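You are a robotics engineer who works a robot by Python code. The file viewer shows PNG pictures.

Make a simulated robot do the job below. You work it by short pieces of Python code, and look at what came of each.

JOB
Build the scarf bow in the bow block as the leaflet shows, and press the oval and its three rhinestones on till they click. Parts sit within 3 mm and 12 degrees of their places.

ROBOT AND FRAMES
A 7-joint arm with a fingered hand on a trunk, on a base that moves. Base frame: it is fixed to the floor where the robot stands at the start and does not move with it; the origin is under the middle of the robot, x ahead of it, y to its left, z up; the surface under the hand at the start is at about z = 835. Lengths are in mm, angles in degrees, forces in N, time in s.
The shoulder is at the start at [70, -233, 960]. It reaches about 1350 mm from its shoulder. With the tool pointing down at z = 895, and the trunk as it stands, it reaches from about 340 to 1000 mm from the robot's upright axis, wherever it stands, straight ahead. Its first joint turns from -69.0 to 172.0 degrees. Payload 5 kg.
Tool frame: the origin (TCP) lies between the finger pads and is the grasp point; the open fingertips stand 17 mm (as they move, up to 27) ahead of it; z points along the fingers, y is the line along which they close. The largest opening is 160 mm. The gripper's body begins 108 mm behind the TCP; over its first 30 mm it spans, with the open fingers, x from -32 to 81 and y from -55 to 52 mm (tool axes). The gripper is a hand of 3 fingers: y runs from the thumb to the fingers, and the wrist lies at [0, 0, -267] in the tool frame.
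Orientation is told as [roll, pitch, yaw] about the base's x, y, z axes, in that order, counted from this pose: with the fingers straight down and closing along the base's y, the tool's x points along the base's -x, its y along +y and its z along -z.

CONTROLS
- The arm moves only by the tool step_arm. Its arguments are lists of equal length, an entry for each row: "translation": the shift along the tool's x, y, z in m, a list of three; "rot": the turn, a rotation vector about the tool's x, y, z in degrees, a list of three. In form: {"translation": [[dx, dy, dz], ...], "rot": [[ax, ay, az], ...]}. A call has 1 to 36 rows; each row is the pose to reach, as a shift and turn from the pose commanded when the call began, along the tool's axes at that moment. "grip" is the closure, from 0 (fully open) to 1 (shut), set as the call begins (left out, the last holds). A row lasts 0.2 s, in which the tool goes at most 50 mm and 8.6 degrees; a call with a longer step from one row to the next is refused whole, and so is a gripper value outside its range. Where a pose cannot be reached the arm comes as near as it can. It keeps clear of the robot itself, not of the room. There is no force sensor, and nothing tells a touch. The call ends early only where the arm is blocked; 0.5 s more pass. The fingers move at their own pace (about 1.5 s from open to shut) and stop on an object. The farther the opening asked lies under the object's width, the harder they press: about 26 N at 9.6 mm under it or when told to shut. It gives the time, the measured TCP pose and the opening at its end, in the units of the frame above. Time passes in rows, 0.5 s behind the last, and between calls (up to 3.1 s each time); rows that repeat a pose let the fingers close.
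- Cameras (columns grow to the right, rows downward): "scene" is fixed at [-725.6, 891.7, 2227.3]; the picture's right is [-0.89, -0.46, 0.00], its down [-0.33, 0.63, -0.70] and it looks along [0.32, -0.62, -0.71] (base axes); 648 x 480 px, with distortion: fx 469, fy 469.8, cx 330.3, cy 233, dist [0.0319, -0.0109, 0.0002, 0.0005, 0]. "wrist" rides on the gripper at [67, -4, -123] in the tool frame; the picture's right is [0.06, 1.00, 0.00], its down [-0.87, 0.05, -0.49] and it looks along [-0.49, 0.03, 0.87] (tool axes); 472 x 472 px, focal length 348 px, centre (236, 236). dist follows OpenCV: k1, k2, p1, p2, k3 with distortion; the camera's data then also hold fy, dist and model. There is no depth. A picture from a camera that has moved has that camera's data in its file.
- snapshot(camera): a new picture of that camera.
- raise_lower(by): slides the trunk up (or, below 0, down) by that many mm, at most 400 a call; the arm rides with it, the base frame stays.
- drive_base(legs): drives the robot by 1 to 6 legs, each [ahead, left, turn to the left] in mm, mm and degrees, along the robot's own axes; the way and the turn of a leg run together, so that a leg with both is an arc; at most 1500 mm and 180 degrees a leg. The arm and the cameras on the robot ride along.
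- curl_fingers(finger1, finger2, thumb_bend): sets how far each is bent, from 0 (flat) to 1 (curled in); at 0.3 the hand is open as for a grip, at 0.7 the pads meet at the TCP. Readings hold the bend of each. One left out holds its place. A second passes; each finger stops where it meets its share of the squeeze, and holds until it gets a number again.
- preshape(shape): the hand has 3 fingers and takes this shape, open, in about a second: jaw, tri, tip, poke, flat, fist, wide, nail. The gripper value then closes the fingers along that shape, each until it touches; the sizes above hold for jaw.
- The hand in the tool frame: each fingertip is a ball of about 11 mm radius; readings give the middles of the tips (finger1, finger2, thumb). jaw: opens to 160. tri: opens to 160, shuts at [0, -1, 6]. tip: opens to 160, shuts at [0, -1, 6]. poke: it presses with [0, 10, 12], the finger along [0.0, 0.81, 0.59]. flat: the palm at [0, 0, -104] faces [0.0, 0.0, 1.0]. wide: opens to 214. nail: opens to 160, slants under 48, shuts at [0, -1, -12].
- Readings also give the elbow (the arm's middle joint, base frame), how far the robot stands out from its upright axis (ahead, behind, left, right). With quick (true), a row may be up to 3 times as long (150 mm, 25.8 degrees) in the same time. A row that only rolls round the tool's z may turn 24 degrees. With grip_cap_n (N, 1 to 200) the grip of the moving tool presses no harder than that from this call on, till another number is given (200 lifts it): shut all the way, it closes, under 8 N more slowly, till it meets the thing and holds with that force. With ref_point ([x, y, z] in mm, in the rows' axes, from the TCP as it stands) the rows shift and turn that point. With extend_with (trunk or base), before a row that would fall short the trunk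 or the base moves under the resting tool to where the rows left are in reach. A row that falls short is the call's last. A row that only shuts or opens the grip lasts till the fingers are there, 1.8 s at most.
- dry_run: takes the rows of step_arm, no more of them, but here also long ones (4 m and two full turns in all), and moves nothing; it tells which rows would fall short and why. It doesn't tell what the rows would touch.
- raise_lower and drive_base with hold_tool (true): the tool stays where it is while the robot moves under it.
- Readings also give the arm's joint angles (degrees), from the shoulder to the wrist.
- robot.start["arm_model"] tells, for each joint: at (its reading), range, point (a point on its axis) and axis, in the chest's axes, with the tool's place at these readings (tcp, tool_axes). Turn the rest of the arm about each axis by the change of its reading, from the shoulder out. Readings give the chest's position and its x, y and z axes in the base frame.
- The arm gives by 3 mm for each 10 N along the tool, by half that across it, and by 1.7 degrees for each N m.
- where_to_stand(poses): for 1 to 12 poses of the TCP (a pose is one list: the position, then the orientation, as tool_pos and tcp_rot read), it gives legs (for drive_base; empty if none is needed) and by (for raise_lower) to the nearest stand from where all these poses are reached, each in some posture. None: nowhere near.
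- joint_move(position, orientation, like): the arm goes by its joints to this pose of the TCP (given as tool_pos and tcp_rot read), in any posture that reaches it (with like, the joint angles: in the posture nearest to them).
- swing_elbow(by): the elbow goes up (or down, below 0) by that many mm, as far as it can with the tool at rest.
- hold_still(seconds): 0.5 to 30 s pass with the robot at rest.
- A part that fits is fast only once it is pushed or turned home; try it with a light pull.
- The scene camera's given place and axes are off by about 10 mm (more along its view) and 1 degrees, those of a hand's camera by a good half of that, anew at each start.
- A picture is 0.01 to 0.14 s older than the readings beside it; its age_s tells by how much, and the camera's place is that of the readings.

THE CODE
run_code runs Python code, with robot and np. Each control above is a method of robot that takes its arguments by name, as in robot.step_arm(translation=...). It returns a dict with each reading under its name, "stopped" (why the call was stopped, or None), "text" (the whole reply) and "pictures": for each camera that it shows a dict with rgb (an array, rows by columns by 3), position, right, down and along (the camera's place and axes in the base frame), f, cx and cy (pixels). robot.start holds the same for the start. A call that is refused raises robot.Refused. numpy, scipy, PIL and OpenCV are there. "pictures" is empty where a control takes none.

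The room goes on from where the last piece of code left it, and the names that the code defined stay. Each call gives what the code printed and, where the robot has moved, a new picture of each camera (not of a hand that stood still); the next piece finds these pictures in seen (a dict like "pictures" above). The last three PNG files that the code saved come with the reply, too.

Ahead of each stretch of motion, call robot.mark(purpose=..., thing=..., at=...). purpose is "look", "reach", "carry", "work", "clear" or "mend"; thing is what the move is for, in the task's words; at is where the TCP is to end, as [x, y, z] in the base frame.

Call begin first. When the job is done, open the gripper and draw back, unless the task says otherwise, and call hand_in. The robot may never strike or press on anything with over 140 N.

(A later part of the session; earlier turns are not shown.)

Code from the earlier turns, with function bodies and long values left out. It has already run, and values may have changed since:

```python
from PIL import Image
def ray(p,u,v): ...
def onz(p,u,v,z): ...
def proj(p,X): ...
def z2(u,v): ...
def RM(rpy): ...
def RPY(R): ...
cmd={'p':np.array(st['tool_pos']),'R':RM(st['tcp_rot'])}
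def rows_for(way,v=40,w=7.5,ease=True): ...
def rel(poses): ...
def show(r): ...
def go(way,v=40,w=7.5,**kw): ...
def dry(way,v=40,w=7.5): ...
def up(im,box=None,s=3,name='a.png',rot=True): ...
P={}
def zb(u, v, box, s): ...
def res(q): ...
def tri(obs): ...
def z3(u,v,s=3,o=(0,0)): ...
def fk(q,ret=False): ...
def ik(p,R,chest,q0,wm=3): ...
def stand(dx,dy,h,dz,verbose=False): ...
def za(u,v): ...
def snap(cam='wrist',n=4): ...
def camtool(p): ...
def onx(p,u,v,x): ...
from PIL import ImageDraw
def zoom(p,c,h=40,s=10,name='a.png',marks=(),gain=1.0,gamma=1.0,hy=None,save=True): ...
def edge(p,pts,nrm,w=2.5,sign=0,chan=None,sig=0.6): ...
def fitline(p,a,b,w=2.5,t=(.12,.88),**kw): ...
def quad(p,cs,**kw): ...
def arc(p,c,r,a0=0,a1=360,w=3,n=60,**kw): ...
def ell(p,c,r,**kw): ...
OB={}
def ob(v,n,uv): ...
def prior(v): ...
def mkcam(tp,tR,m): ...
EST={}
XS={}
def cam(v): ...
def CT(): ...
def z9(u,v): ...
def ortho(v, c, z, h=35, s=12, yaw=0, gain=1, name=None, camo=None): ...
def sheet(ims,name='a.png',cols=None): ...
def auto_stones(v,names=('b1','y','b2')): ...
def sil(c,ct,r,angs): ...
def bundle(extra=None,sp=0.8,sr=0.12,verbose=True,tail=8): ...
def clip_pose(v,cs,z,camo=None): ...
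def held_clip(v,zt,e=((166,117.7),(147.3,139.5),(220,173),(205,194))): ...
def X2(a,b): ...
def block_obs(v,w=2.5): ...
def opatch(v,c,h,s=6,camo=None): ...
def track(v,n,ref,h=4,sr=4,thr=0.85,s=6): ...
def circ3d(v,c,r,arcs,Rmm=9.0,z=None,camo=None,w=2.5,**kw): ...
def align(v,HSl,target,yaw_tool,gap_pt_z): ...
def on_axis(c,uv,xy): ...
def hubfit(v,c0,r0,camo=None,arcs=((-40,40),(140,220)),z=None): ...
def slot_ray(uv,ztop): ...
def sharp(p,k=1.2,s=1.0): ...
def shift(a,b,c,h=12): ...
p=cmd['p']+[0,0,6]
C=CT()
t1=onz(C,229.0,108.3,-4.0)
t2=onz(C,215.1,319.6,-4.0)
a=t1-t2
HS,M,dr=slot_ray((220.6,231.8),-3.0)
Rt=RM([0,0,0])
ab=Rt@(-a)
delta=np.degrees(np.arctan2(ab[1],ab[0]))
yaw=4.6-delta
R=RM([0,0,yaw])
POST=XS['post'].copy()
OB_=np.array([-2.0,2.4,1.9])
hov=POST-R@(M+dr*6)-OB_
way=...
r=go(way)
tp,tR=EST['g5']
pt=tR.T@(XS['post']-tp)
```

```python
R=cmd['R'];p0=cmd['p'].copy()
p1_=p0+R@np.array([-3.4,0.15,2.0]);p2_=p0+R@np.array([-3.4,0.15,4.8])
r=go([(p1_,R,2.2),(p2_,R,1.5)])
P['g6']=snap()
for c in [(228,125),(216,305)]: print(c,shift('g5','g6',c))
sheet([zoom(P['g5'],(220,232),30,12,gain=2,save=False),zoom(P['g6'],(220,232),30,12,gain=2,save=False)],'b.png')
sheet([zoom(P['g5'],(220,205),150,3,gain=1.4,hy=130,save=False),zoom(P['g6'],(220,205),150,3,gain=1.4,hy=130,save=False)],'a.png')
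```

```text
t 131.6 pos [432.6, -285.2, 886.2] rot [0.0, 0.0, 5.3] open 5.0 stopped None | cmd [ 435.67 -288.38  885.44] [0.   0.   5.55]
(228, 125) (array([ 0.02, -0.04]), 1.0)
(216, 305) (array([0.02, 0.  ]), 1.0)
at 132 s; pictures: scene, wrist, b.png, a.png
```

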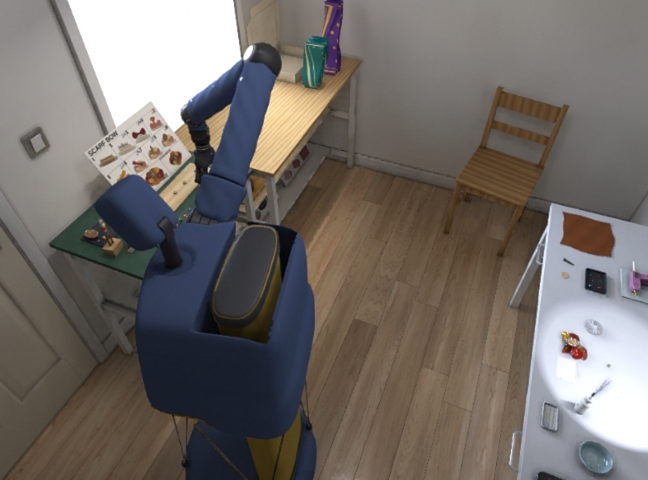

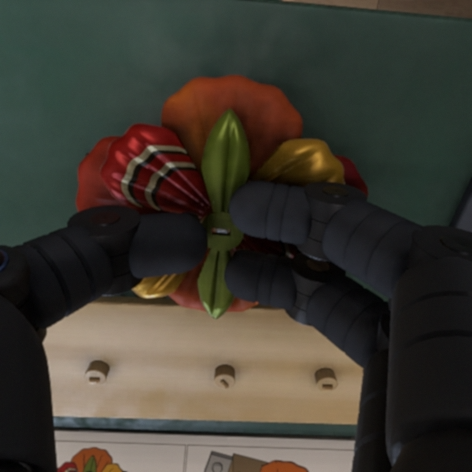

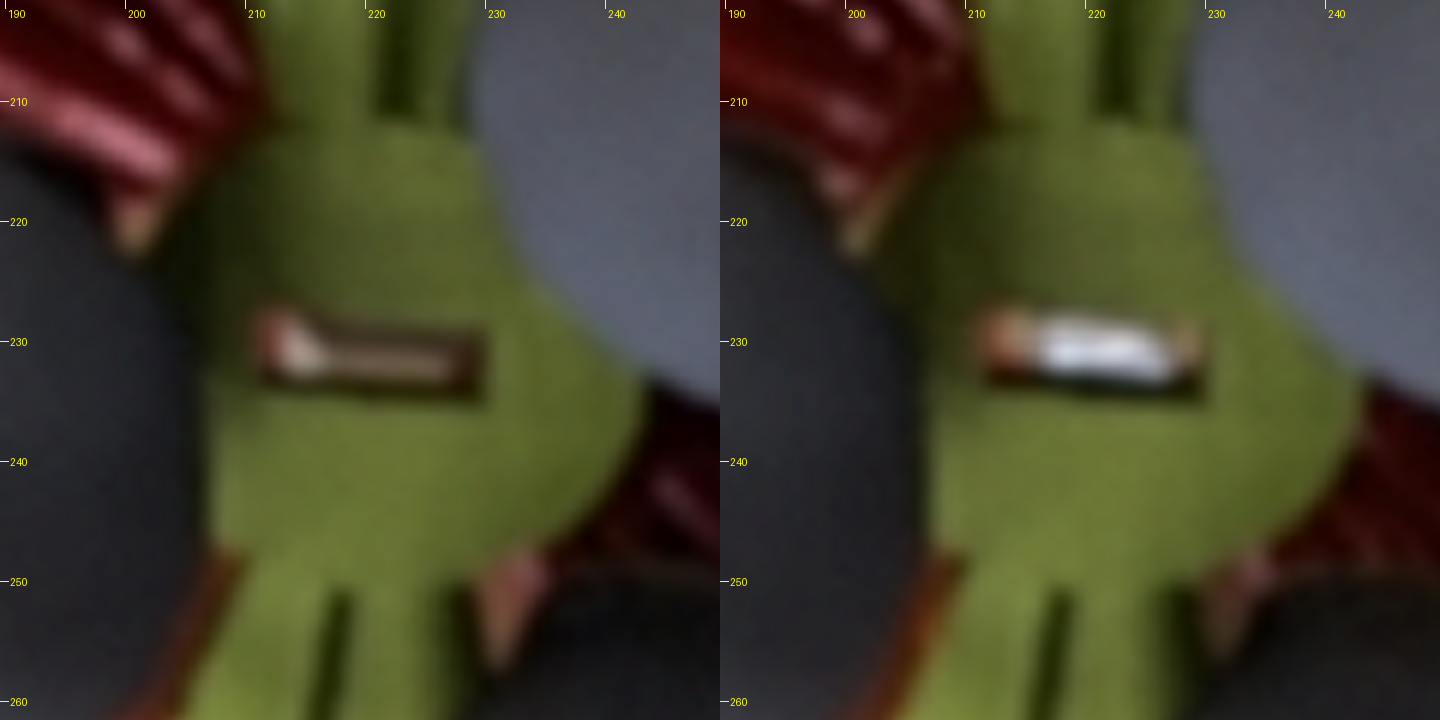

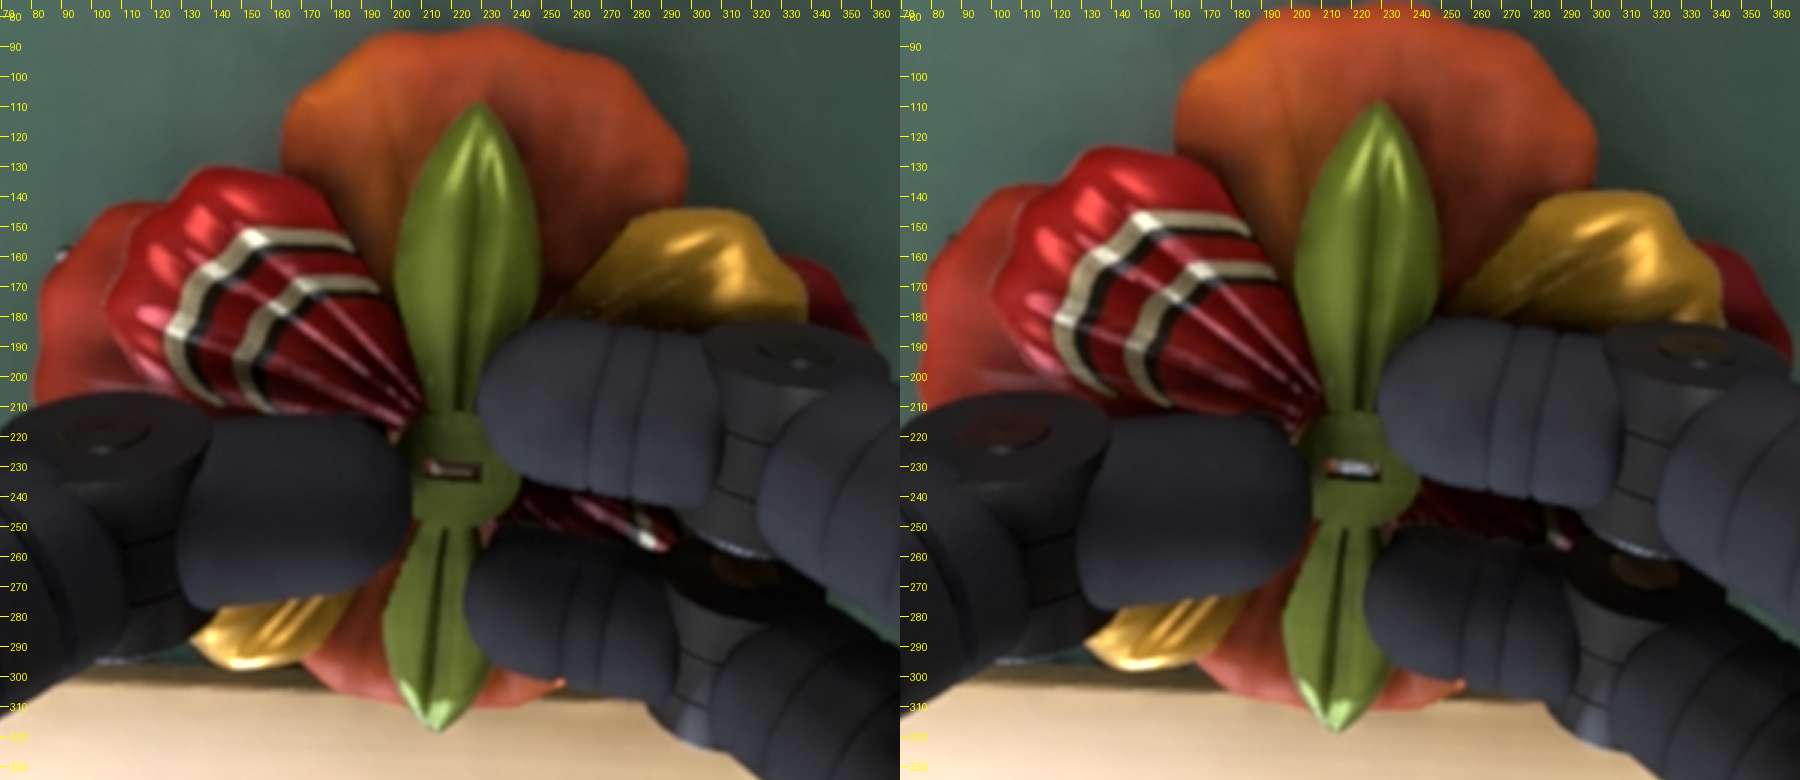

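```python
R=cmd['R'];p=cmd['p']+[0,0,-3.0]
r=go([(p,R,1.5)])
P['g7']=snap()
for c in [(228,125),(216,305)]: print(c,shift('g6','g7',c))
print(r['fingertips'])
sheet([zoom(P['g6'],(220,232),30,12,gain=2,save=False),zoom(P['g7'],(220,232),30,12,gain=2,save=False)],'b.png')
sheet([zoom(P['g6'],(220,205),150,3,gain=1.4,hy=130,save=False),zoom(P['g7'],(220,205),150,3,gain=1.4,hy=130,save=False)],'a.png')
```

```text
t 132.5 pos [433.3, -285.5, 884.2] rot [0.0, -0.1, 5.3] open 5.0 stopped None | cmd [ 435.67 -288.38  882.44] [0.   0.   5.55]
(228, 125) (array([0.02, 0.01]), 1.0)
(216, 305) (array([0.09, 0.11]), 0.98)
[[14.8, 11.8, -10.7], [-15.4, 12.6, -10.6], [0.1, -17.1, -13.0]]
at 133 s; pictures: scene, wrist, b.png, a.png
```

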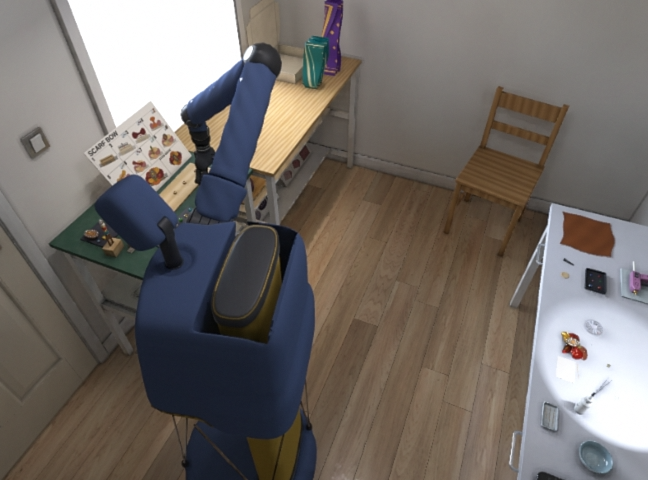

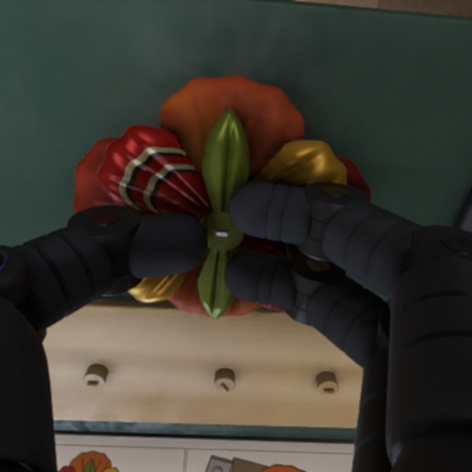

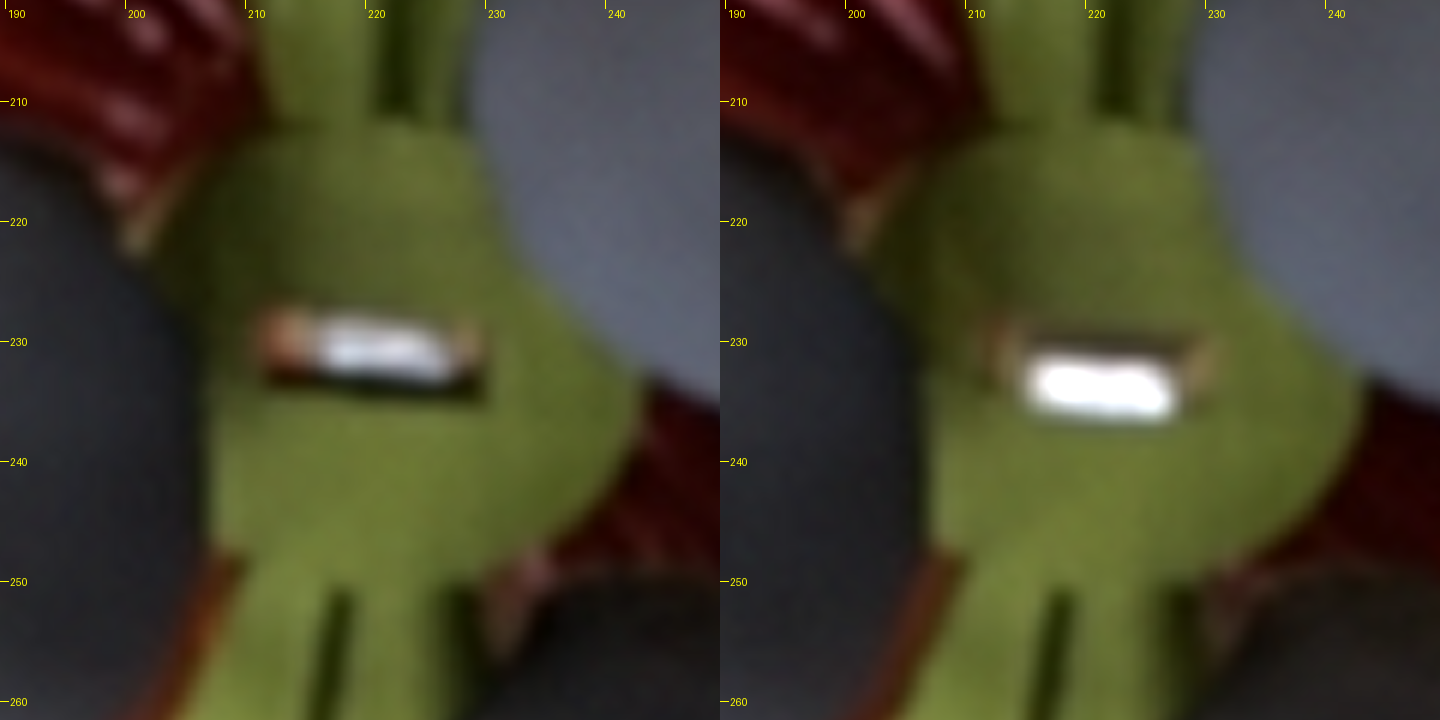

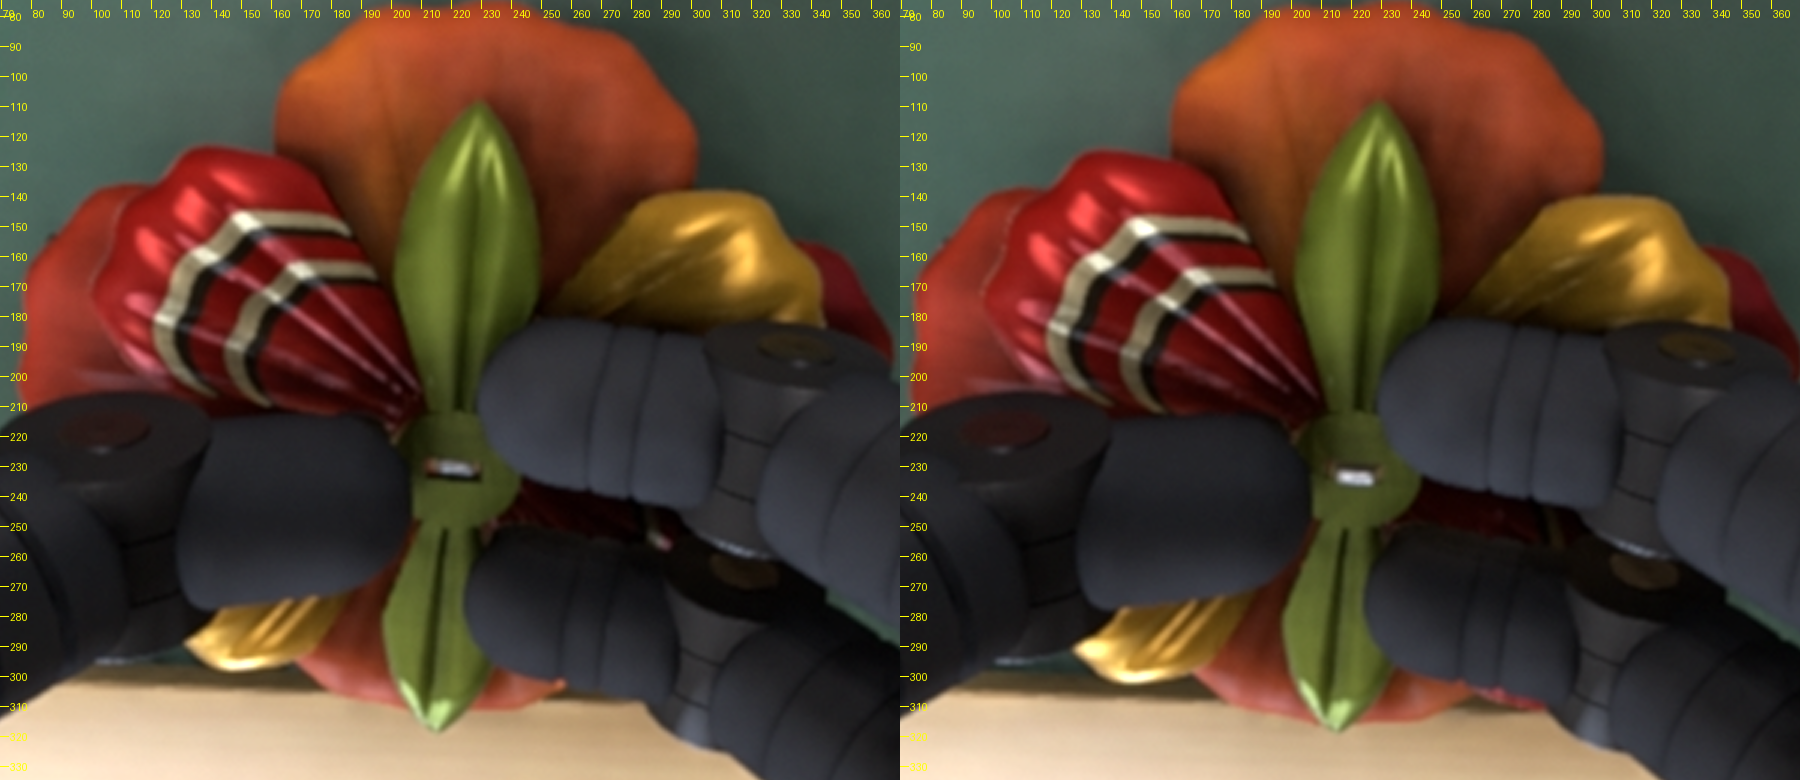

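```python
robot.mark(purpose='clear',thing='green leaves',at=[433.8,-286.4,902.0])
R=cmd['R'];p=cmd['p'].copy()
r=go([(p,R),(p,R),(p+[0,0,4],R,4),(p+[0,0,18],R,7)],grip=0.85)
P['g8']=snap()
up(P['g8']['rgb'],(40,40,400,330),4,'a.png',rot=False)
zoom(P['g8'],(219,210),30,12,'b.png',gain=2)
```

```text
t 134.9 pos [433.3, -286.7, 902.1] rot [-0.1, -0.1, 5.4] open 22.5 stopped None | cmd [ 435.67 -288.38  900.44] [0.   0.   5.55]
b.png origin (189, 180) scale 12
at 135 s; pictures: scene, wrist, a.png, b.png
```

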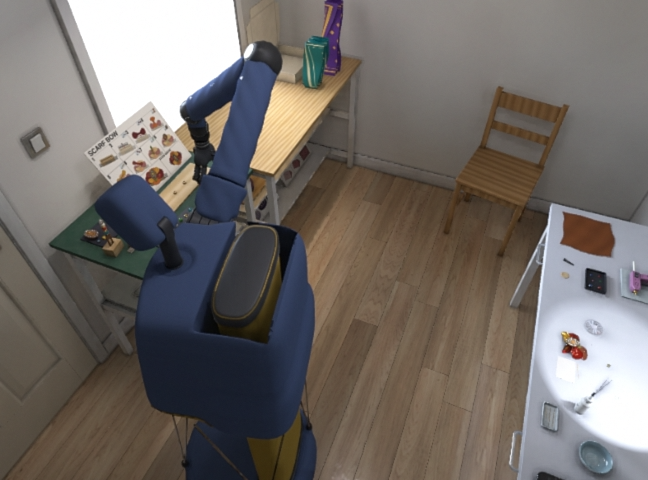

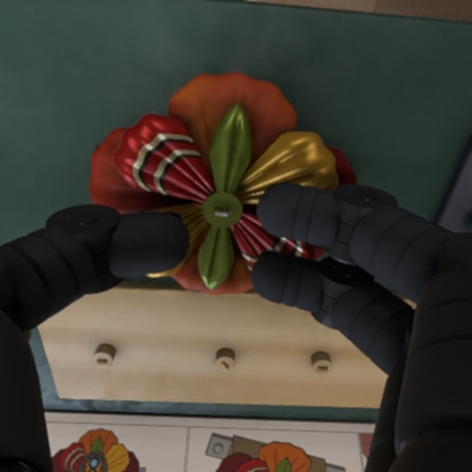

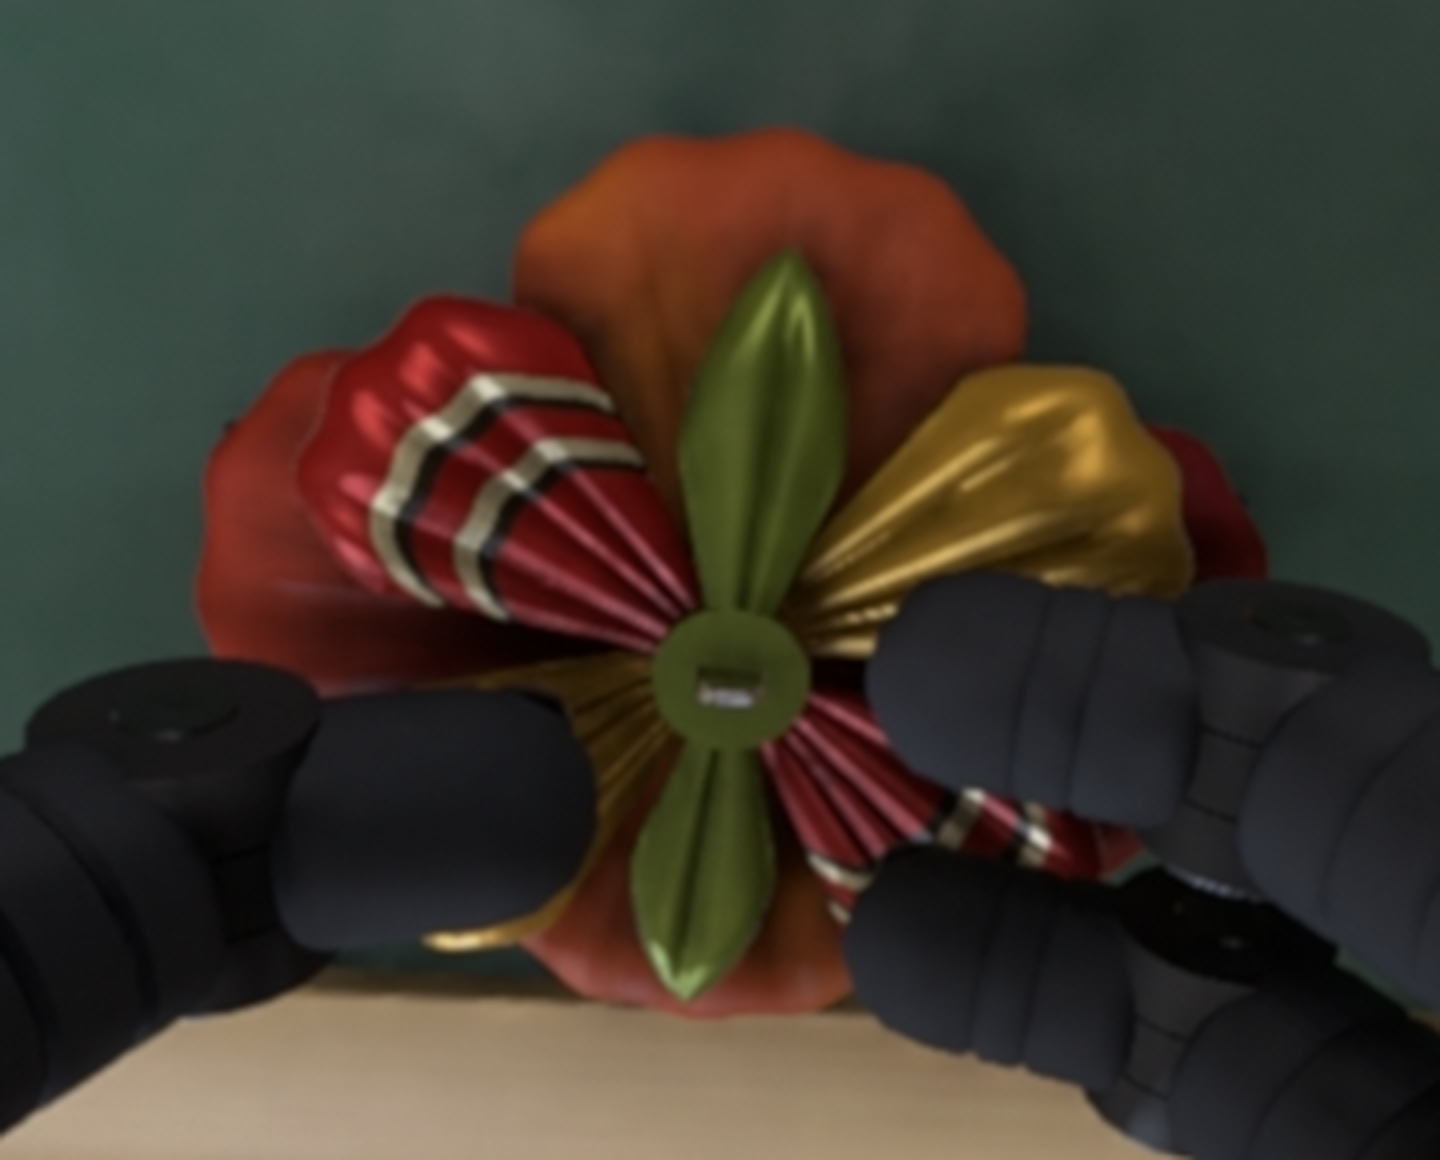

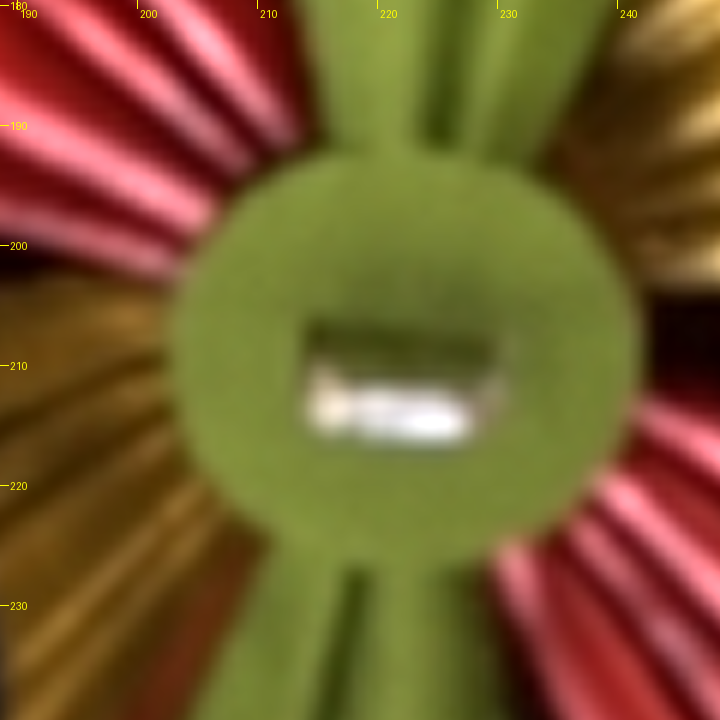

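```python
ob('g8','post',(222.2,214.3));ob('g7','post',(221.3,233.7))
for v in ['g7','g8']: track(v,'peg','g5',h=6)
bundle(tail=3)
c=cam('g8');h=on_axis(c,(222.3,209.0),XS['post']);print('hub top',h,XS['post'])
t1=onz(c,*z3(792,250,4,(40,40)),h[2]+1);t2=onz(c,*z3(685,1000,4,(40,40)),h[2]+1);a=t2-t1;print(t1,t2,np.degrees(np.arctan2(a[1],a[0])))
for v in ['c9','c10','c11','c12','c13']: print(v,np.round(EST[v][0],1) if v in EST else None,np.round(RPY(P[v]['cmd'][1]),1),proj(cam(v),np.array([685,161,860.])))
sheet([zoom(P[v],proj(cam(v),np.array([685,161,855.])),85,5,gain=1.5,save=False) for v in ['c11','c13']],'a.png')
sheet([ortho(v,np.array([660,150,0]),858,70,6,yaw=0,gain=1.5) for v in ['c11','c13']],'b.png')
```

```text
peg [-0.39 -0.31] 0.98
   peg [-1.55  0.1 ] 0.97
mount [ 2.28  4.19 -4.89 -0.    0.42  0.19 -0.04] +- [0.31 0.28 0.42 0.08 0.07 0.05 0.1 ] cost 178.1
tabc [816.93 263.13 832.67] max err 1.3 hi
leafBR [ 673.52 -444.5   841.71] max err 1.3 y9
grid1 [ 663.96 -284.98  847.02] max err 1.1 leaf
yhub [549.   -24.16 855.07] max err 1.1 c1
phub [ 573.98 -265.25  854.65] max err 1.1 b4
post [ 433.76 -286.31  888.06] max err 1.1 b5
g5 est-cmd [-2.04  2.32  0.81] [ 0.02 -0.03 -0.05]
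g7 est-cmd [-2.14  2.04  1.19] [ 0.02 -0.06  0.01]
g8 est-cmd [-2.44  2.06  1.75] [-0.1  -0.16 -0.02]
hub top [ 433.77 -286.41  882.56] [ 433.76 -286.31  888.06]
[ 385.91 -286.94  883.56] [ 481.02 -285.88  883.56] 0.6386065515968066
c9 None [0.  0.  7.3] [348.02 232.77]
c10 [680.7  97.6 896.2] [0.  0.  7.3] [339.75 222.18]
c11 [688.4  90.1 873.2] [  0.    0.  -29.2] [375.53 138.66]
c12 [688.4  89.9 871.7] [  0.    0.  -29.2] [377.3 139.6]
c13 [687.9  90.2 892.8] [  0.    0.  -29.2] [360.21 128.85]
at 135 s; pictures: a.png, b.png
```

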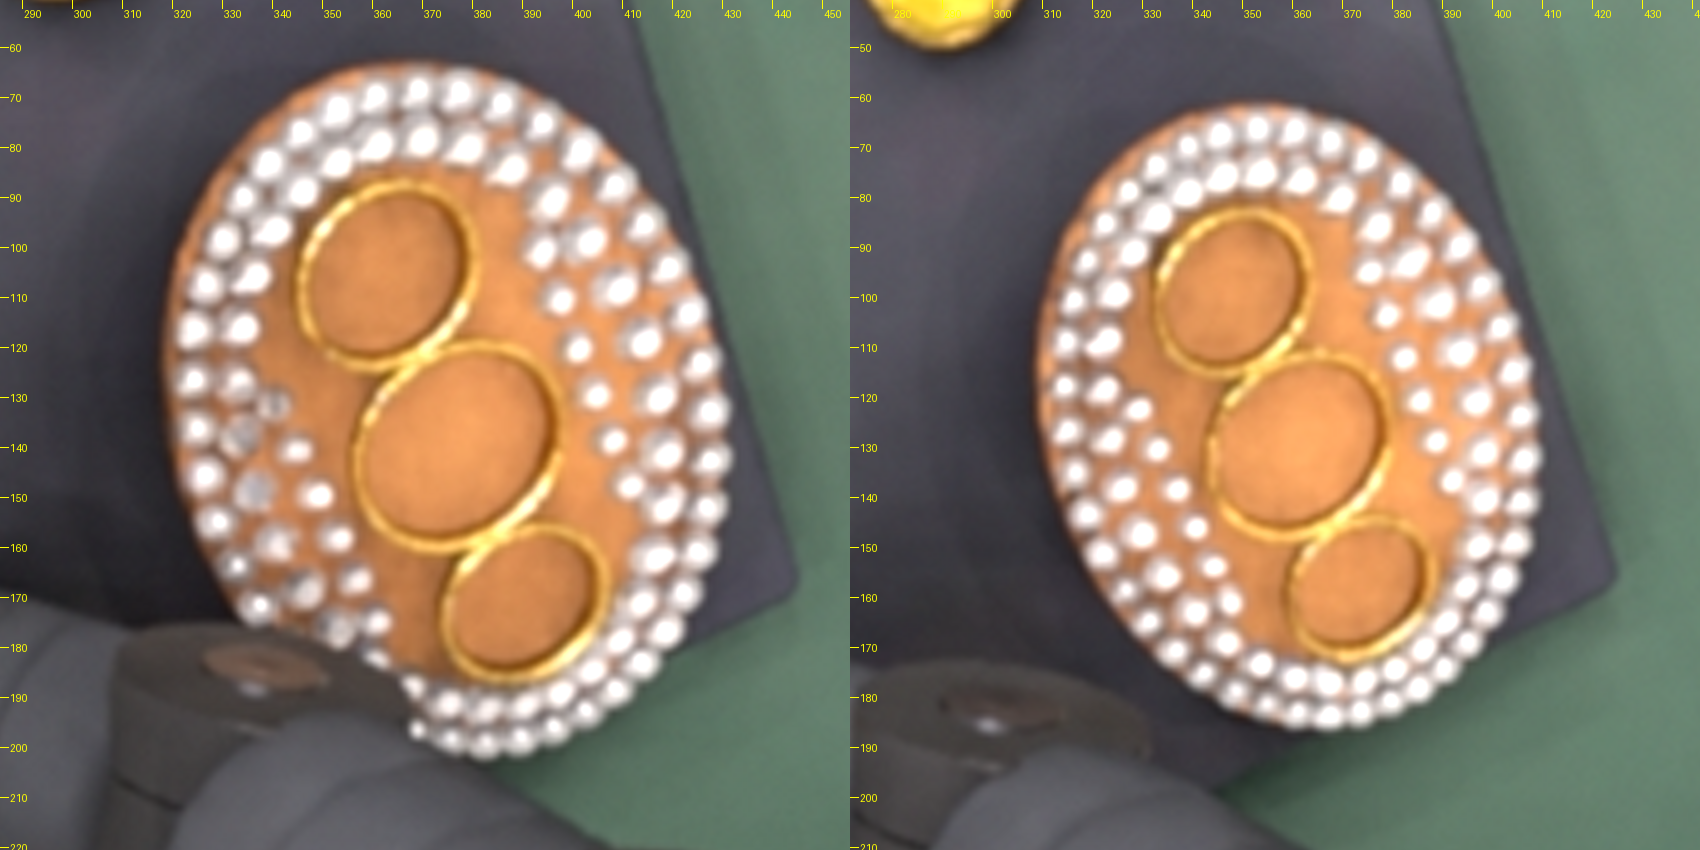

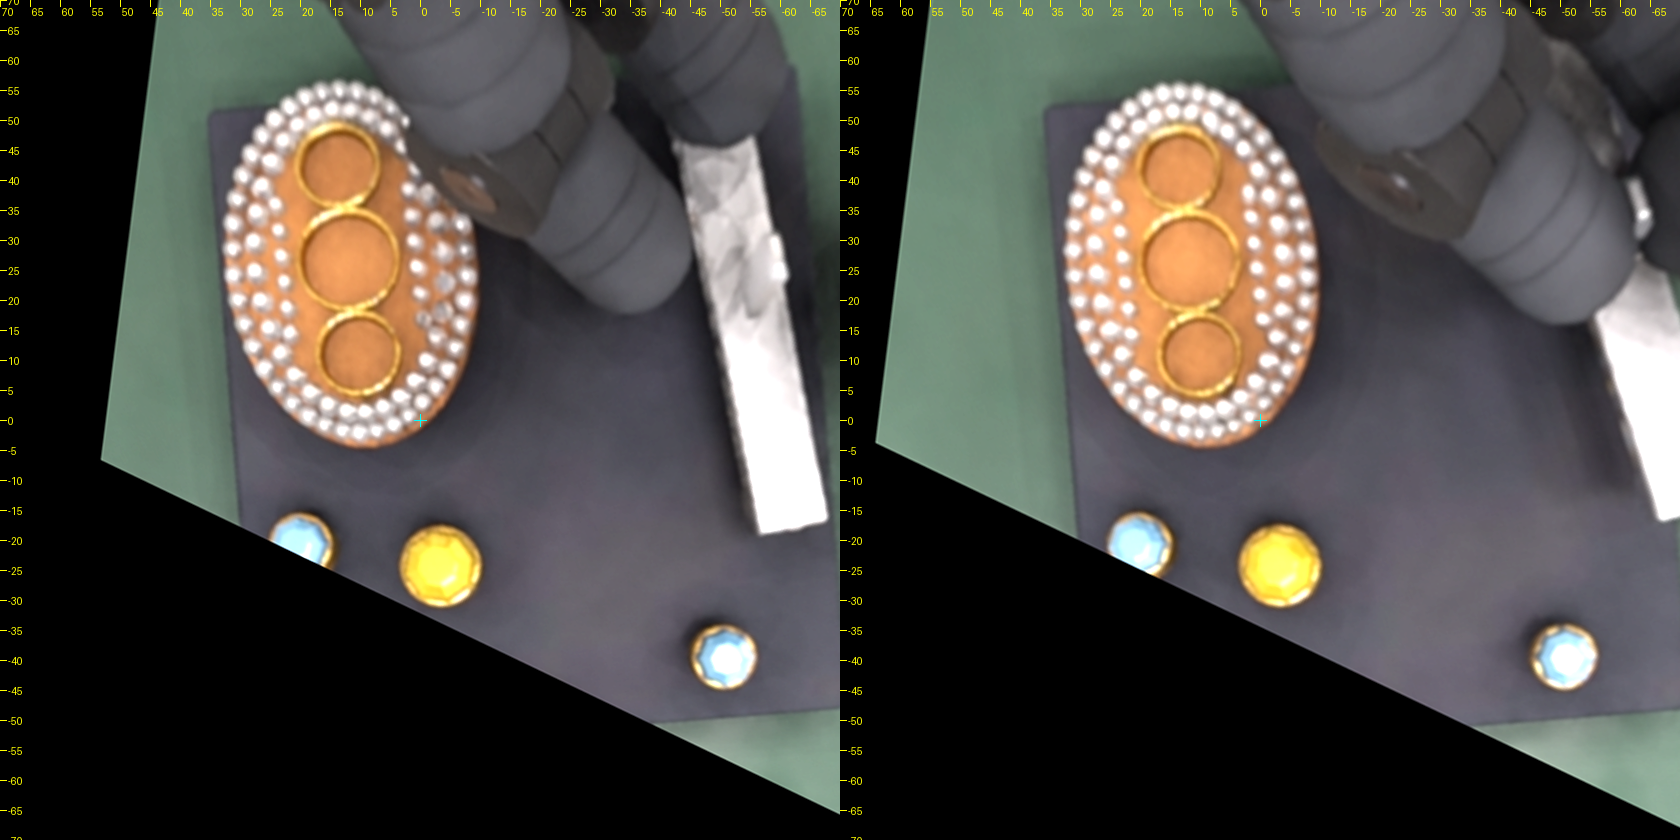

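```python
O=np.array([686,161.5,855.])
ims=[];
for v in P:
    if v in('W','sc1') or 'tool' not in P[v]: continue
    c=cam(v);d=(O-c['position'])@c['along']
    if d<=0: continue
    uv=proj(c,O)
    if 10<uv[0]<462 and 10<uv[1]<462:
        dv=O-c['position'];el=np.degrees(np.arctan2(-dv[2],np.hypot(*dv[:2])))
        print(v,np.round(uv),round(d),'elev',round(el),'az',round(np.degrees(np.arctan2(dv[1],dv[0]))))
        h=int(45*348/d);I=zoom(P[v],uv,h,max(1,int(220/h)),gain=1.4,save=False).resize((440,440));ImageDraw.Draw(I).text((200,420),v,fill=(255,0,0));ims.append(I)
sheet(ims[:16],'a.png',4)
up(P['leaf']['rgb'],None,3,'b.png')
```

```text
hi [ 72. 275.] 568 elev 55 az -23
c1 [304. 213.] 354 elev 67 az 44
c2 [328. 199.] 215 elev 62 az 46
c3 [329. 220.] 190 elev 59 az 43
c4 [349. 254.] 160 elev 53 az 44
c5 [348. 252.] 159 elev 53 az 43
c6 [329. 215.] 194 elev 60 az 43
c7 [345. 229.] 181 elev 57 az 45
c8 [359. 254.] 161 elev 53 az 45
c9 [346. 230.] 180 elev 57 az 45
c10 [338. 220.] 190 elev 59 az 44
c11 [373. 137.] 145 elev 65 az 33
c12 [375. 138.] 144 elev 65 az 33
c13 [358. 128.] 163 elev 68 az 32
y1 [453. 410.] 250 elev 29 az 42
at 135 s; pictures: a.png, b.png
```

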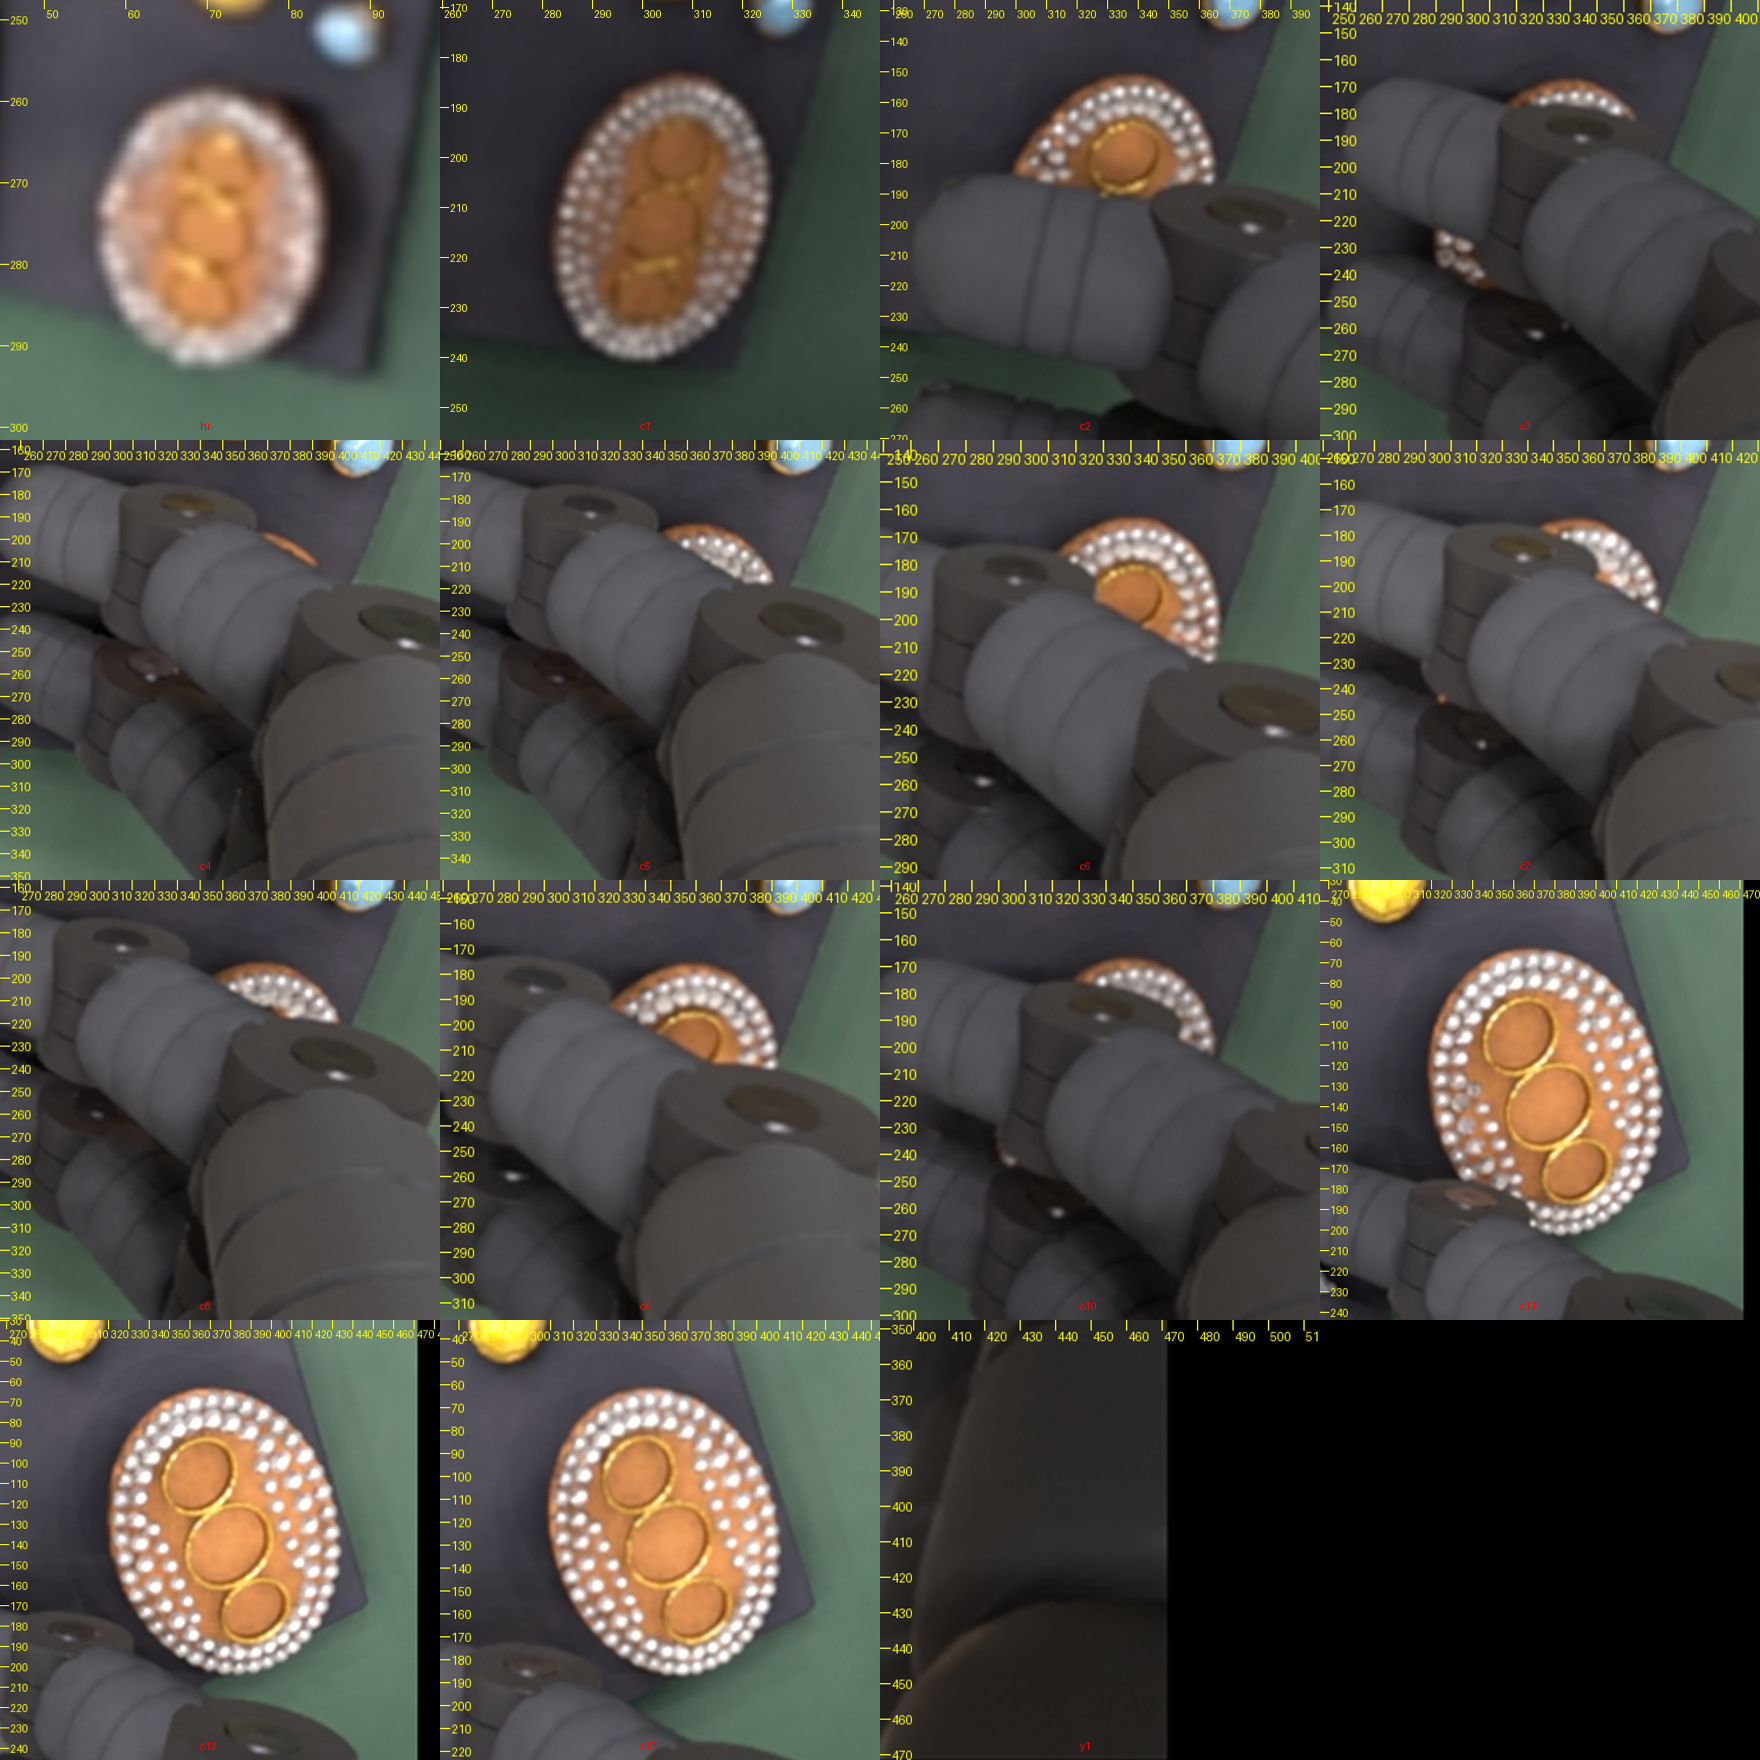

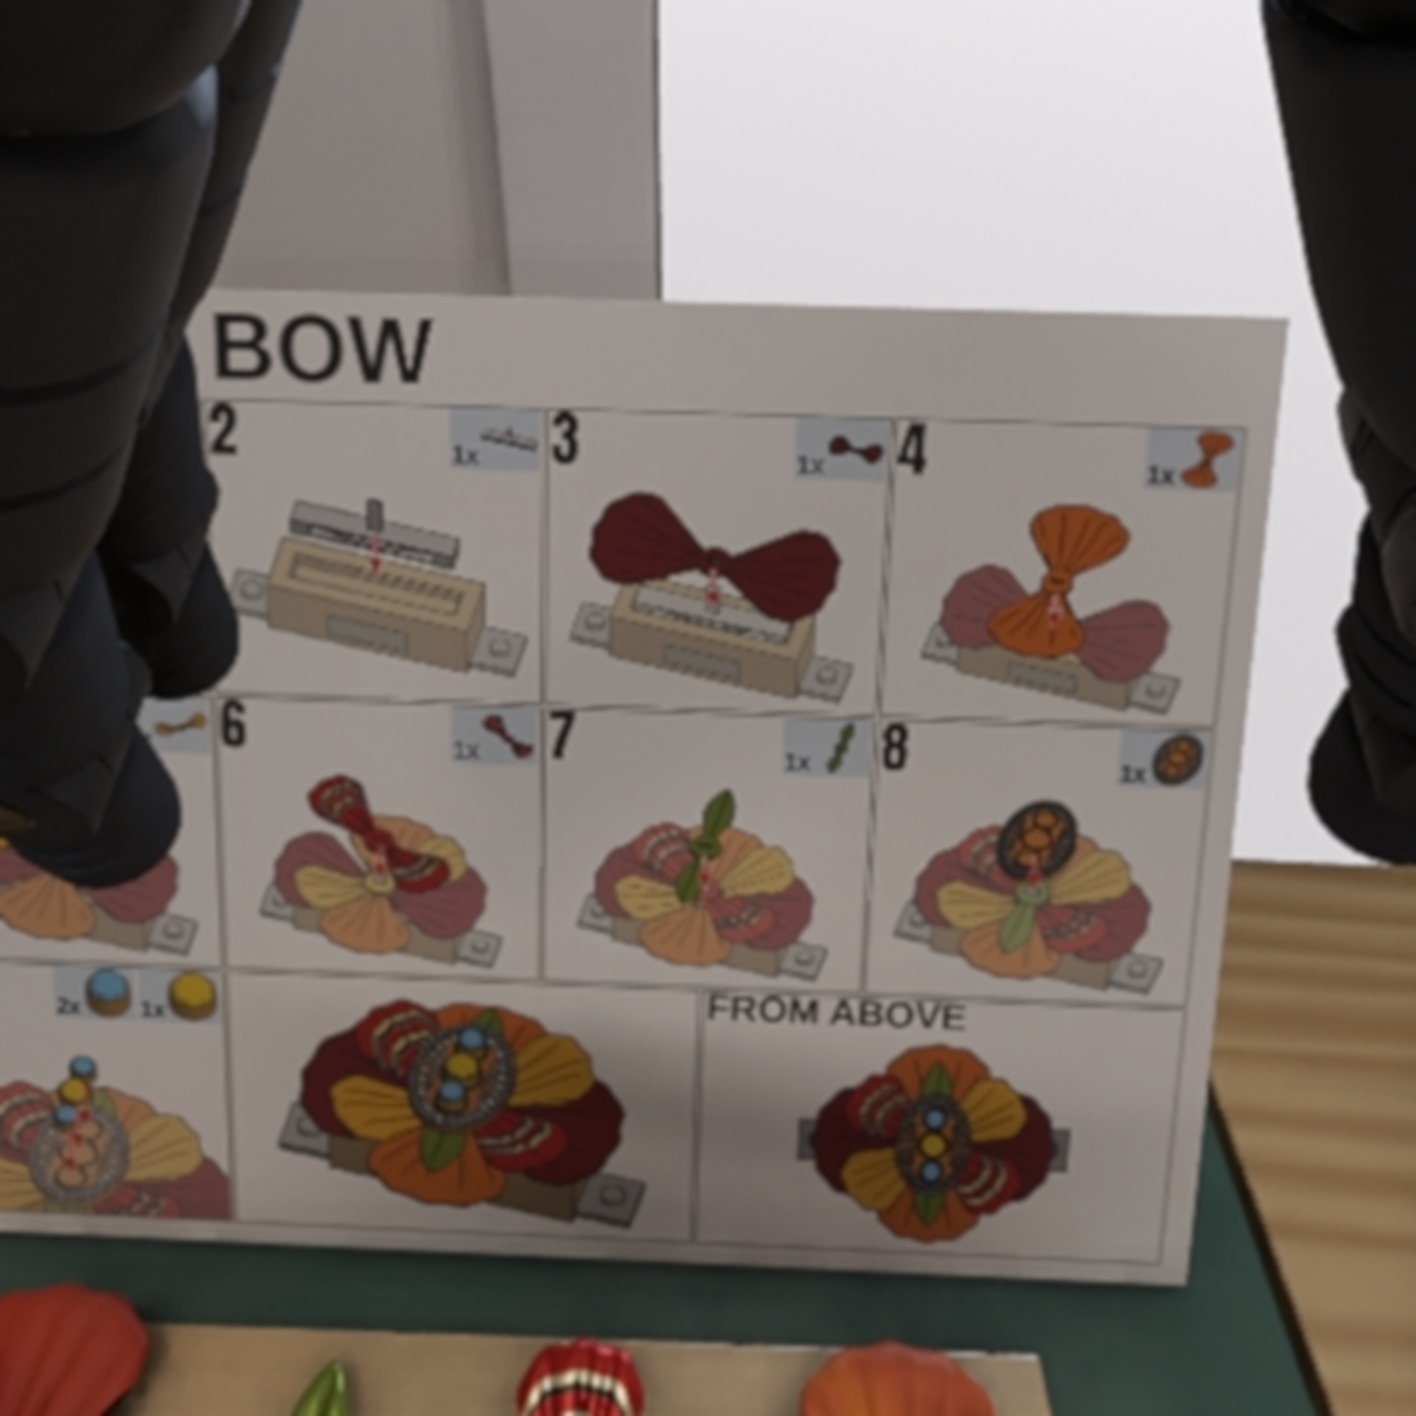

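```python
W=Image.new('RGB',(944*2,944))
for i,k in enumerate(['hi','c1']): W.paste(Image.fromarray(np.clip(P[k]['rgb']*1.4,0,255).astype(np.uint8)).resize((944,944),Image.LANCZOS),(944*i,0))
W.save('a.png')
for k in ['hi','c1','c2','y1','r1']: print(k,EST[k][0] if k in EST else None,RPY(P[k]['tool'][1]),cam(k)['position'])
W=Image.new('RGB',(944*2,944))
for i,k in enumerate(['c2','y1']): W.paste(Image.fromarray(np.clip(P[k]['rgb']*1.4,0,255).astype(np.uint8)).resize((944,944),Image.LANCZOS),(944*i,0))
W.save('b.png')
sc=snap('scene',6);P['sc2']=sc
up(sc['rgb'],(50,190,170,280),12,'c.png',rot=False)
```

```text
hi [ 401.72  318.36 1235.36] [ 0.2  9.9 18.6] [ 357.97  303.83 1373.59]
c1 [ 638.85   71.53 1052.59] [-0.4  5.2  9.9] [ 582.53   63.   1186.7 ]
c2 [682.23  95.58 924.6 ] [-0.1  0.1  8.4] [ 613.94   85.94 1052.95]
y1 [548.63 -22.18 881.59] [0.  0.1 4.9] [ 479.83  -27.38 1009.94]
r1 [ 556.76 -108.32  896.13] [-0.2 -0.1  6.2] [ 487.84 -114.67 1024.35]
at 135 s; pictures: a.png, b.png, c.png
```

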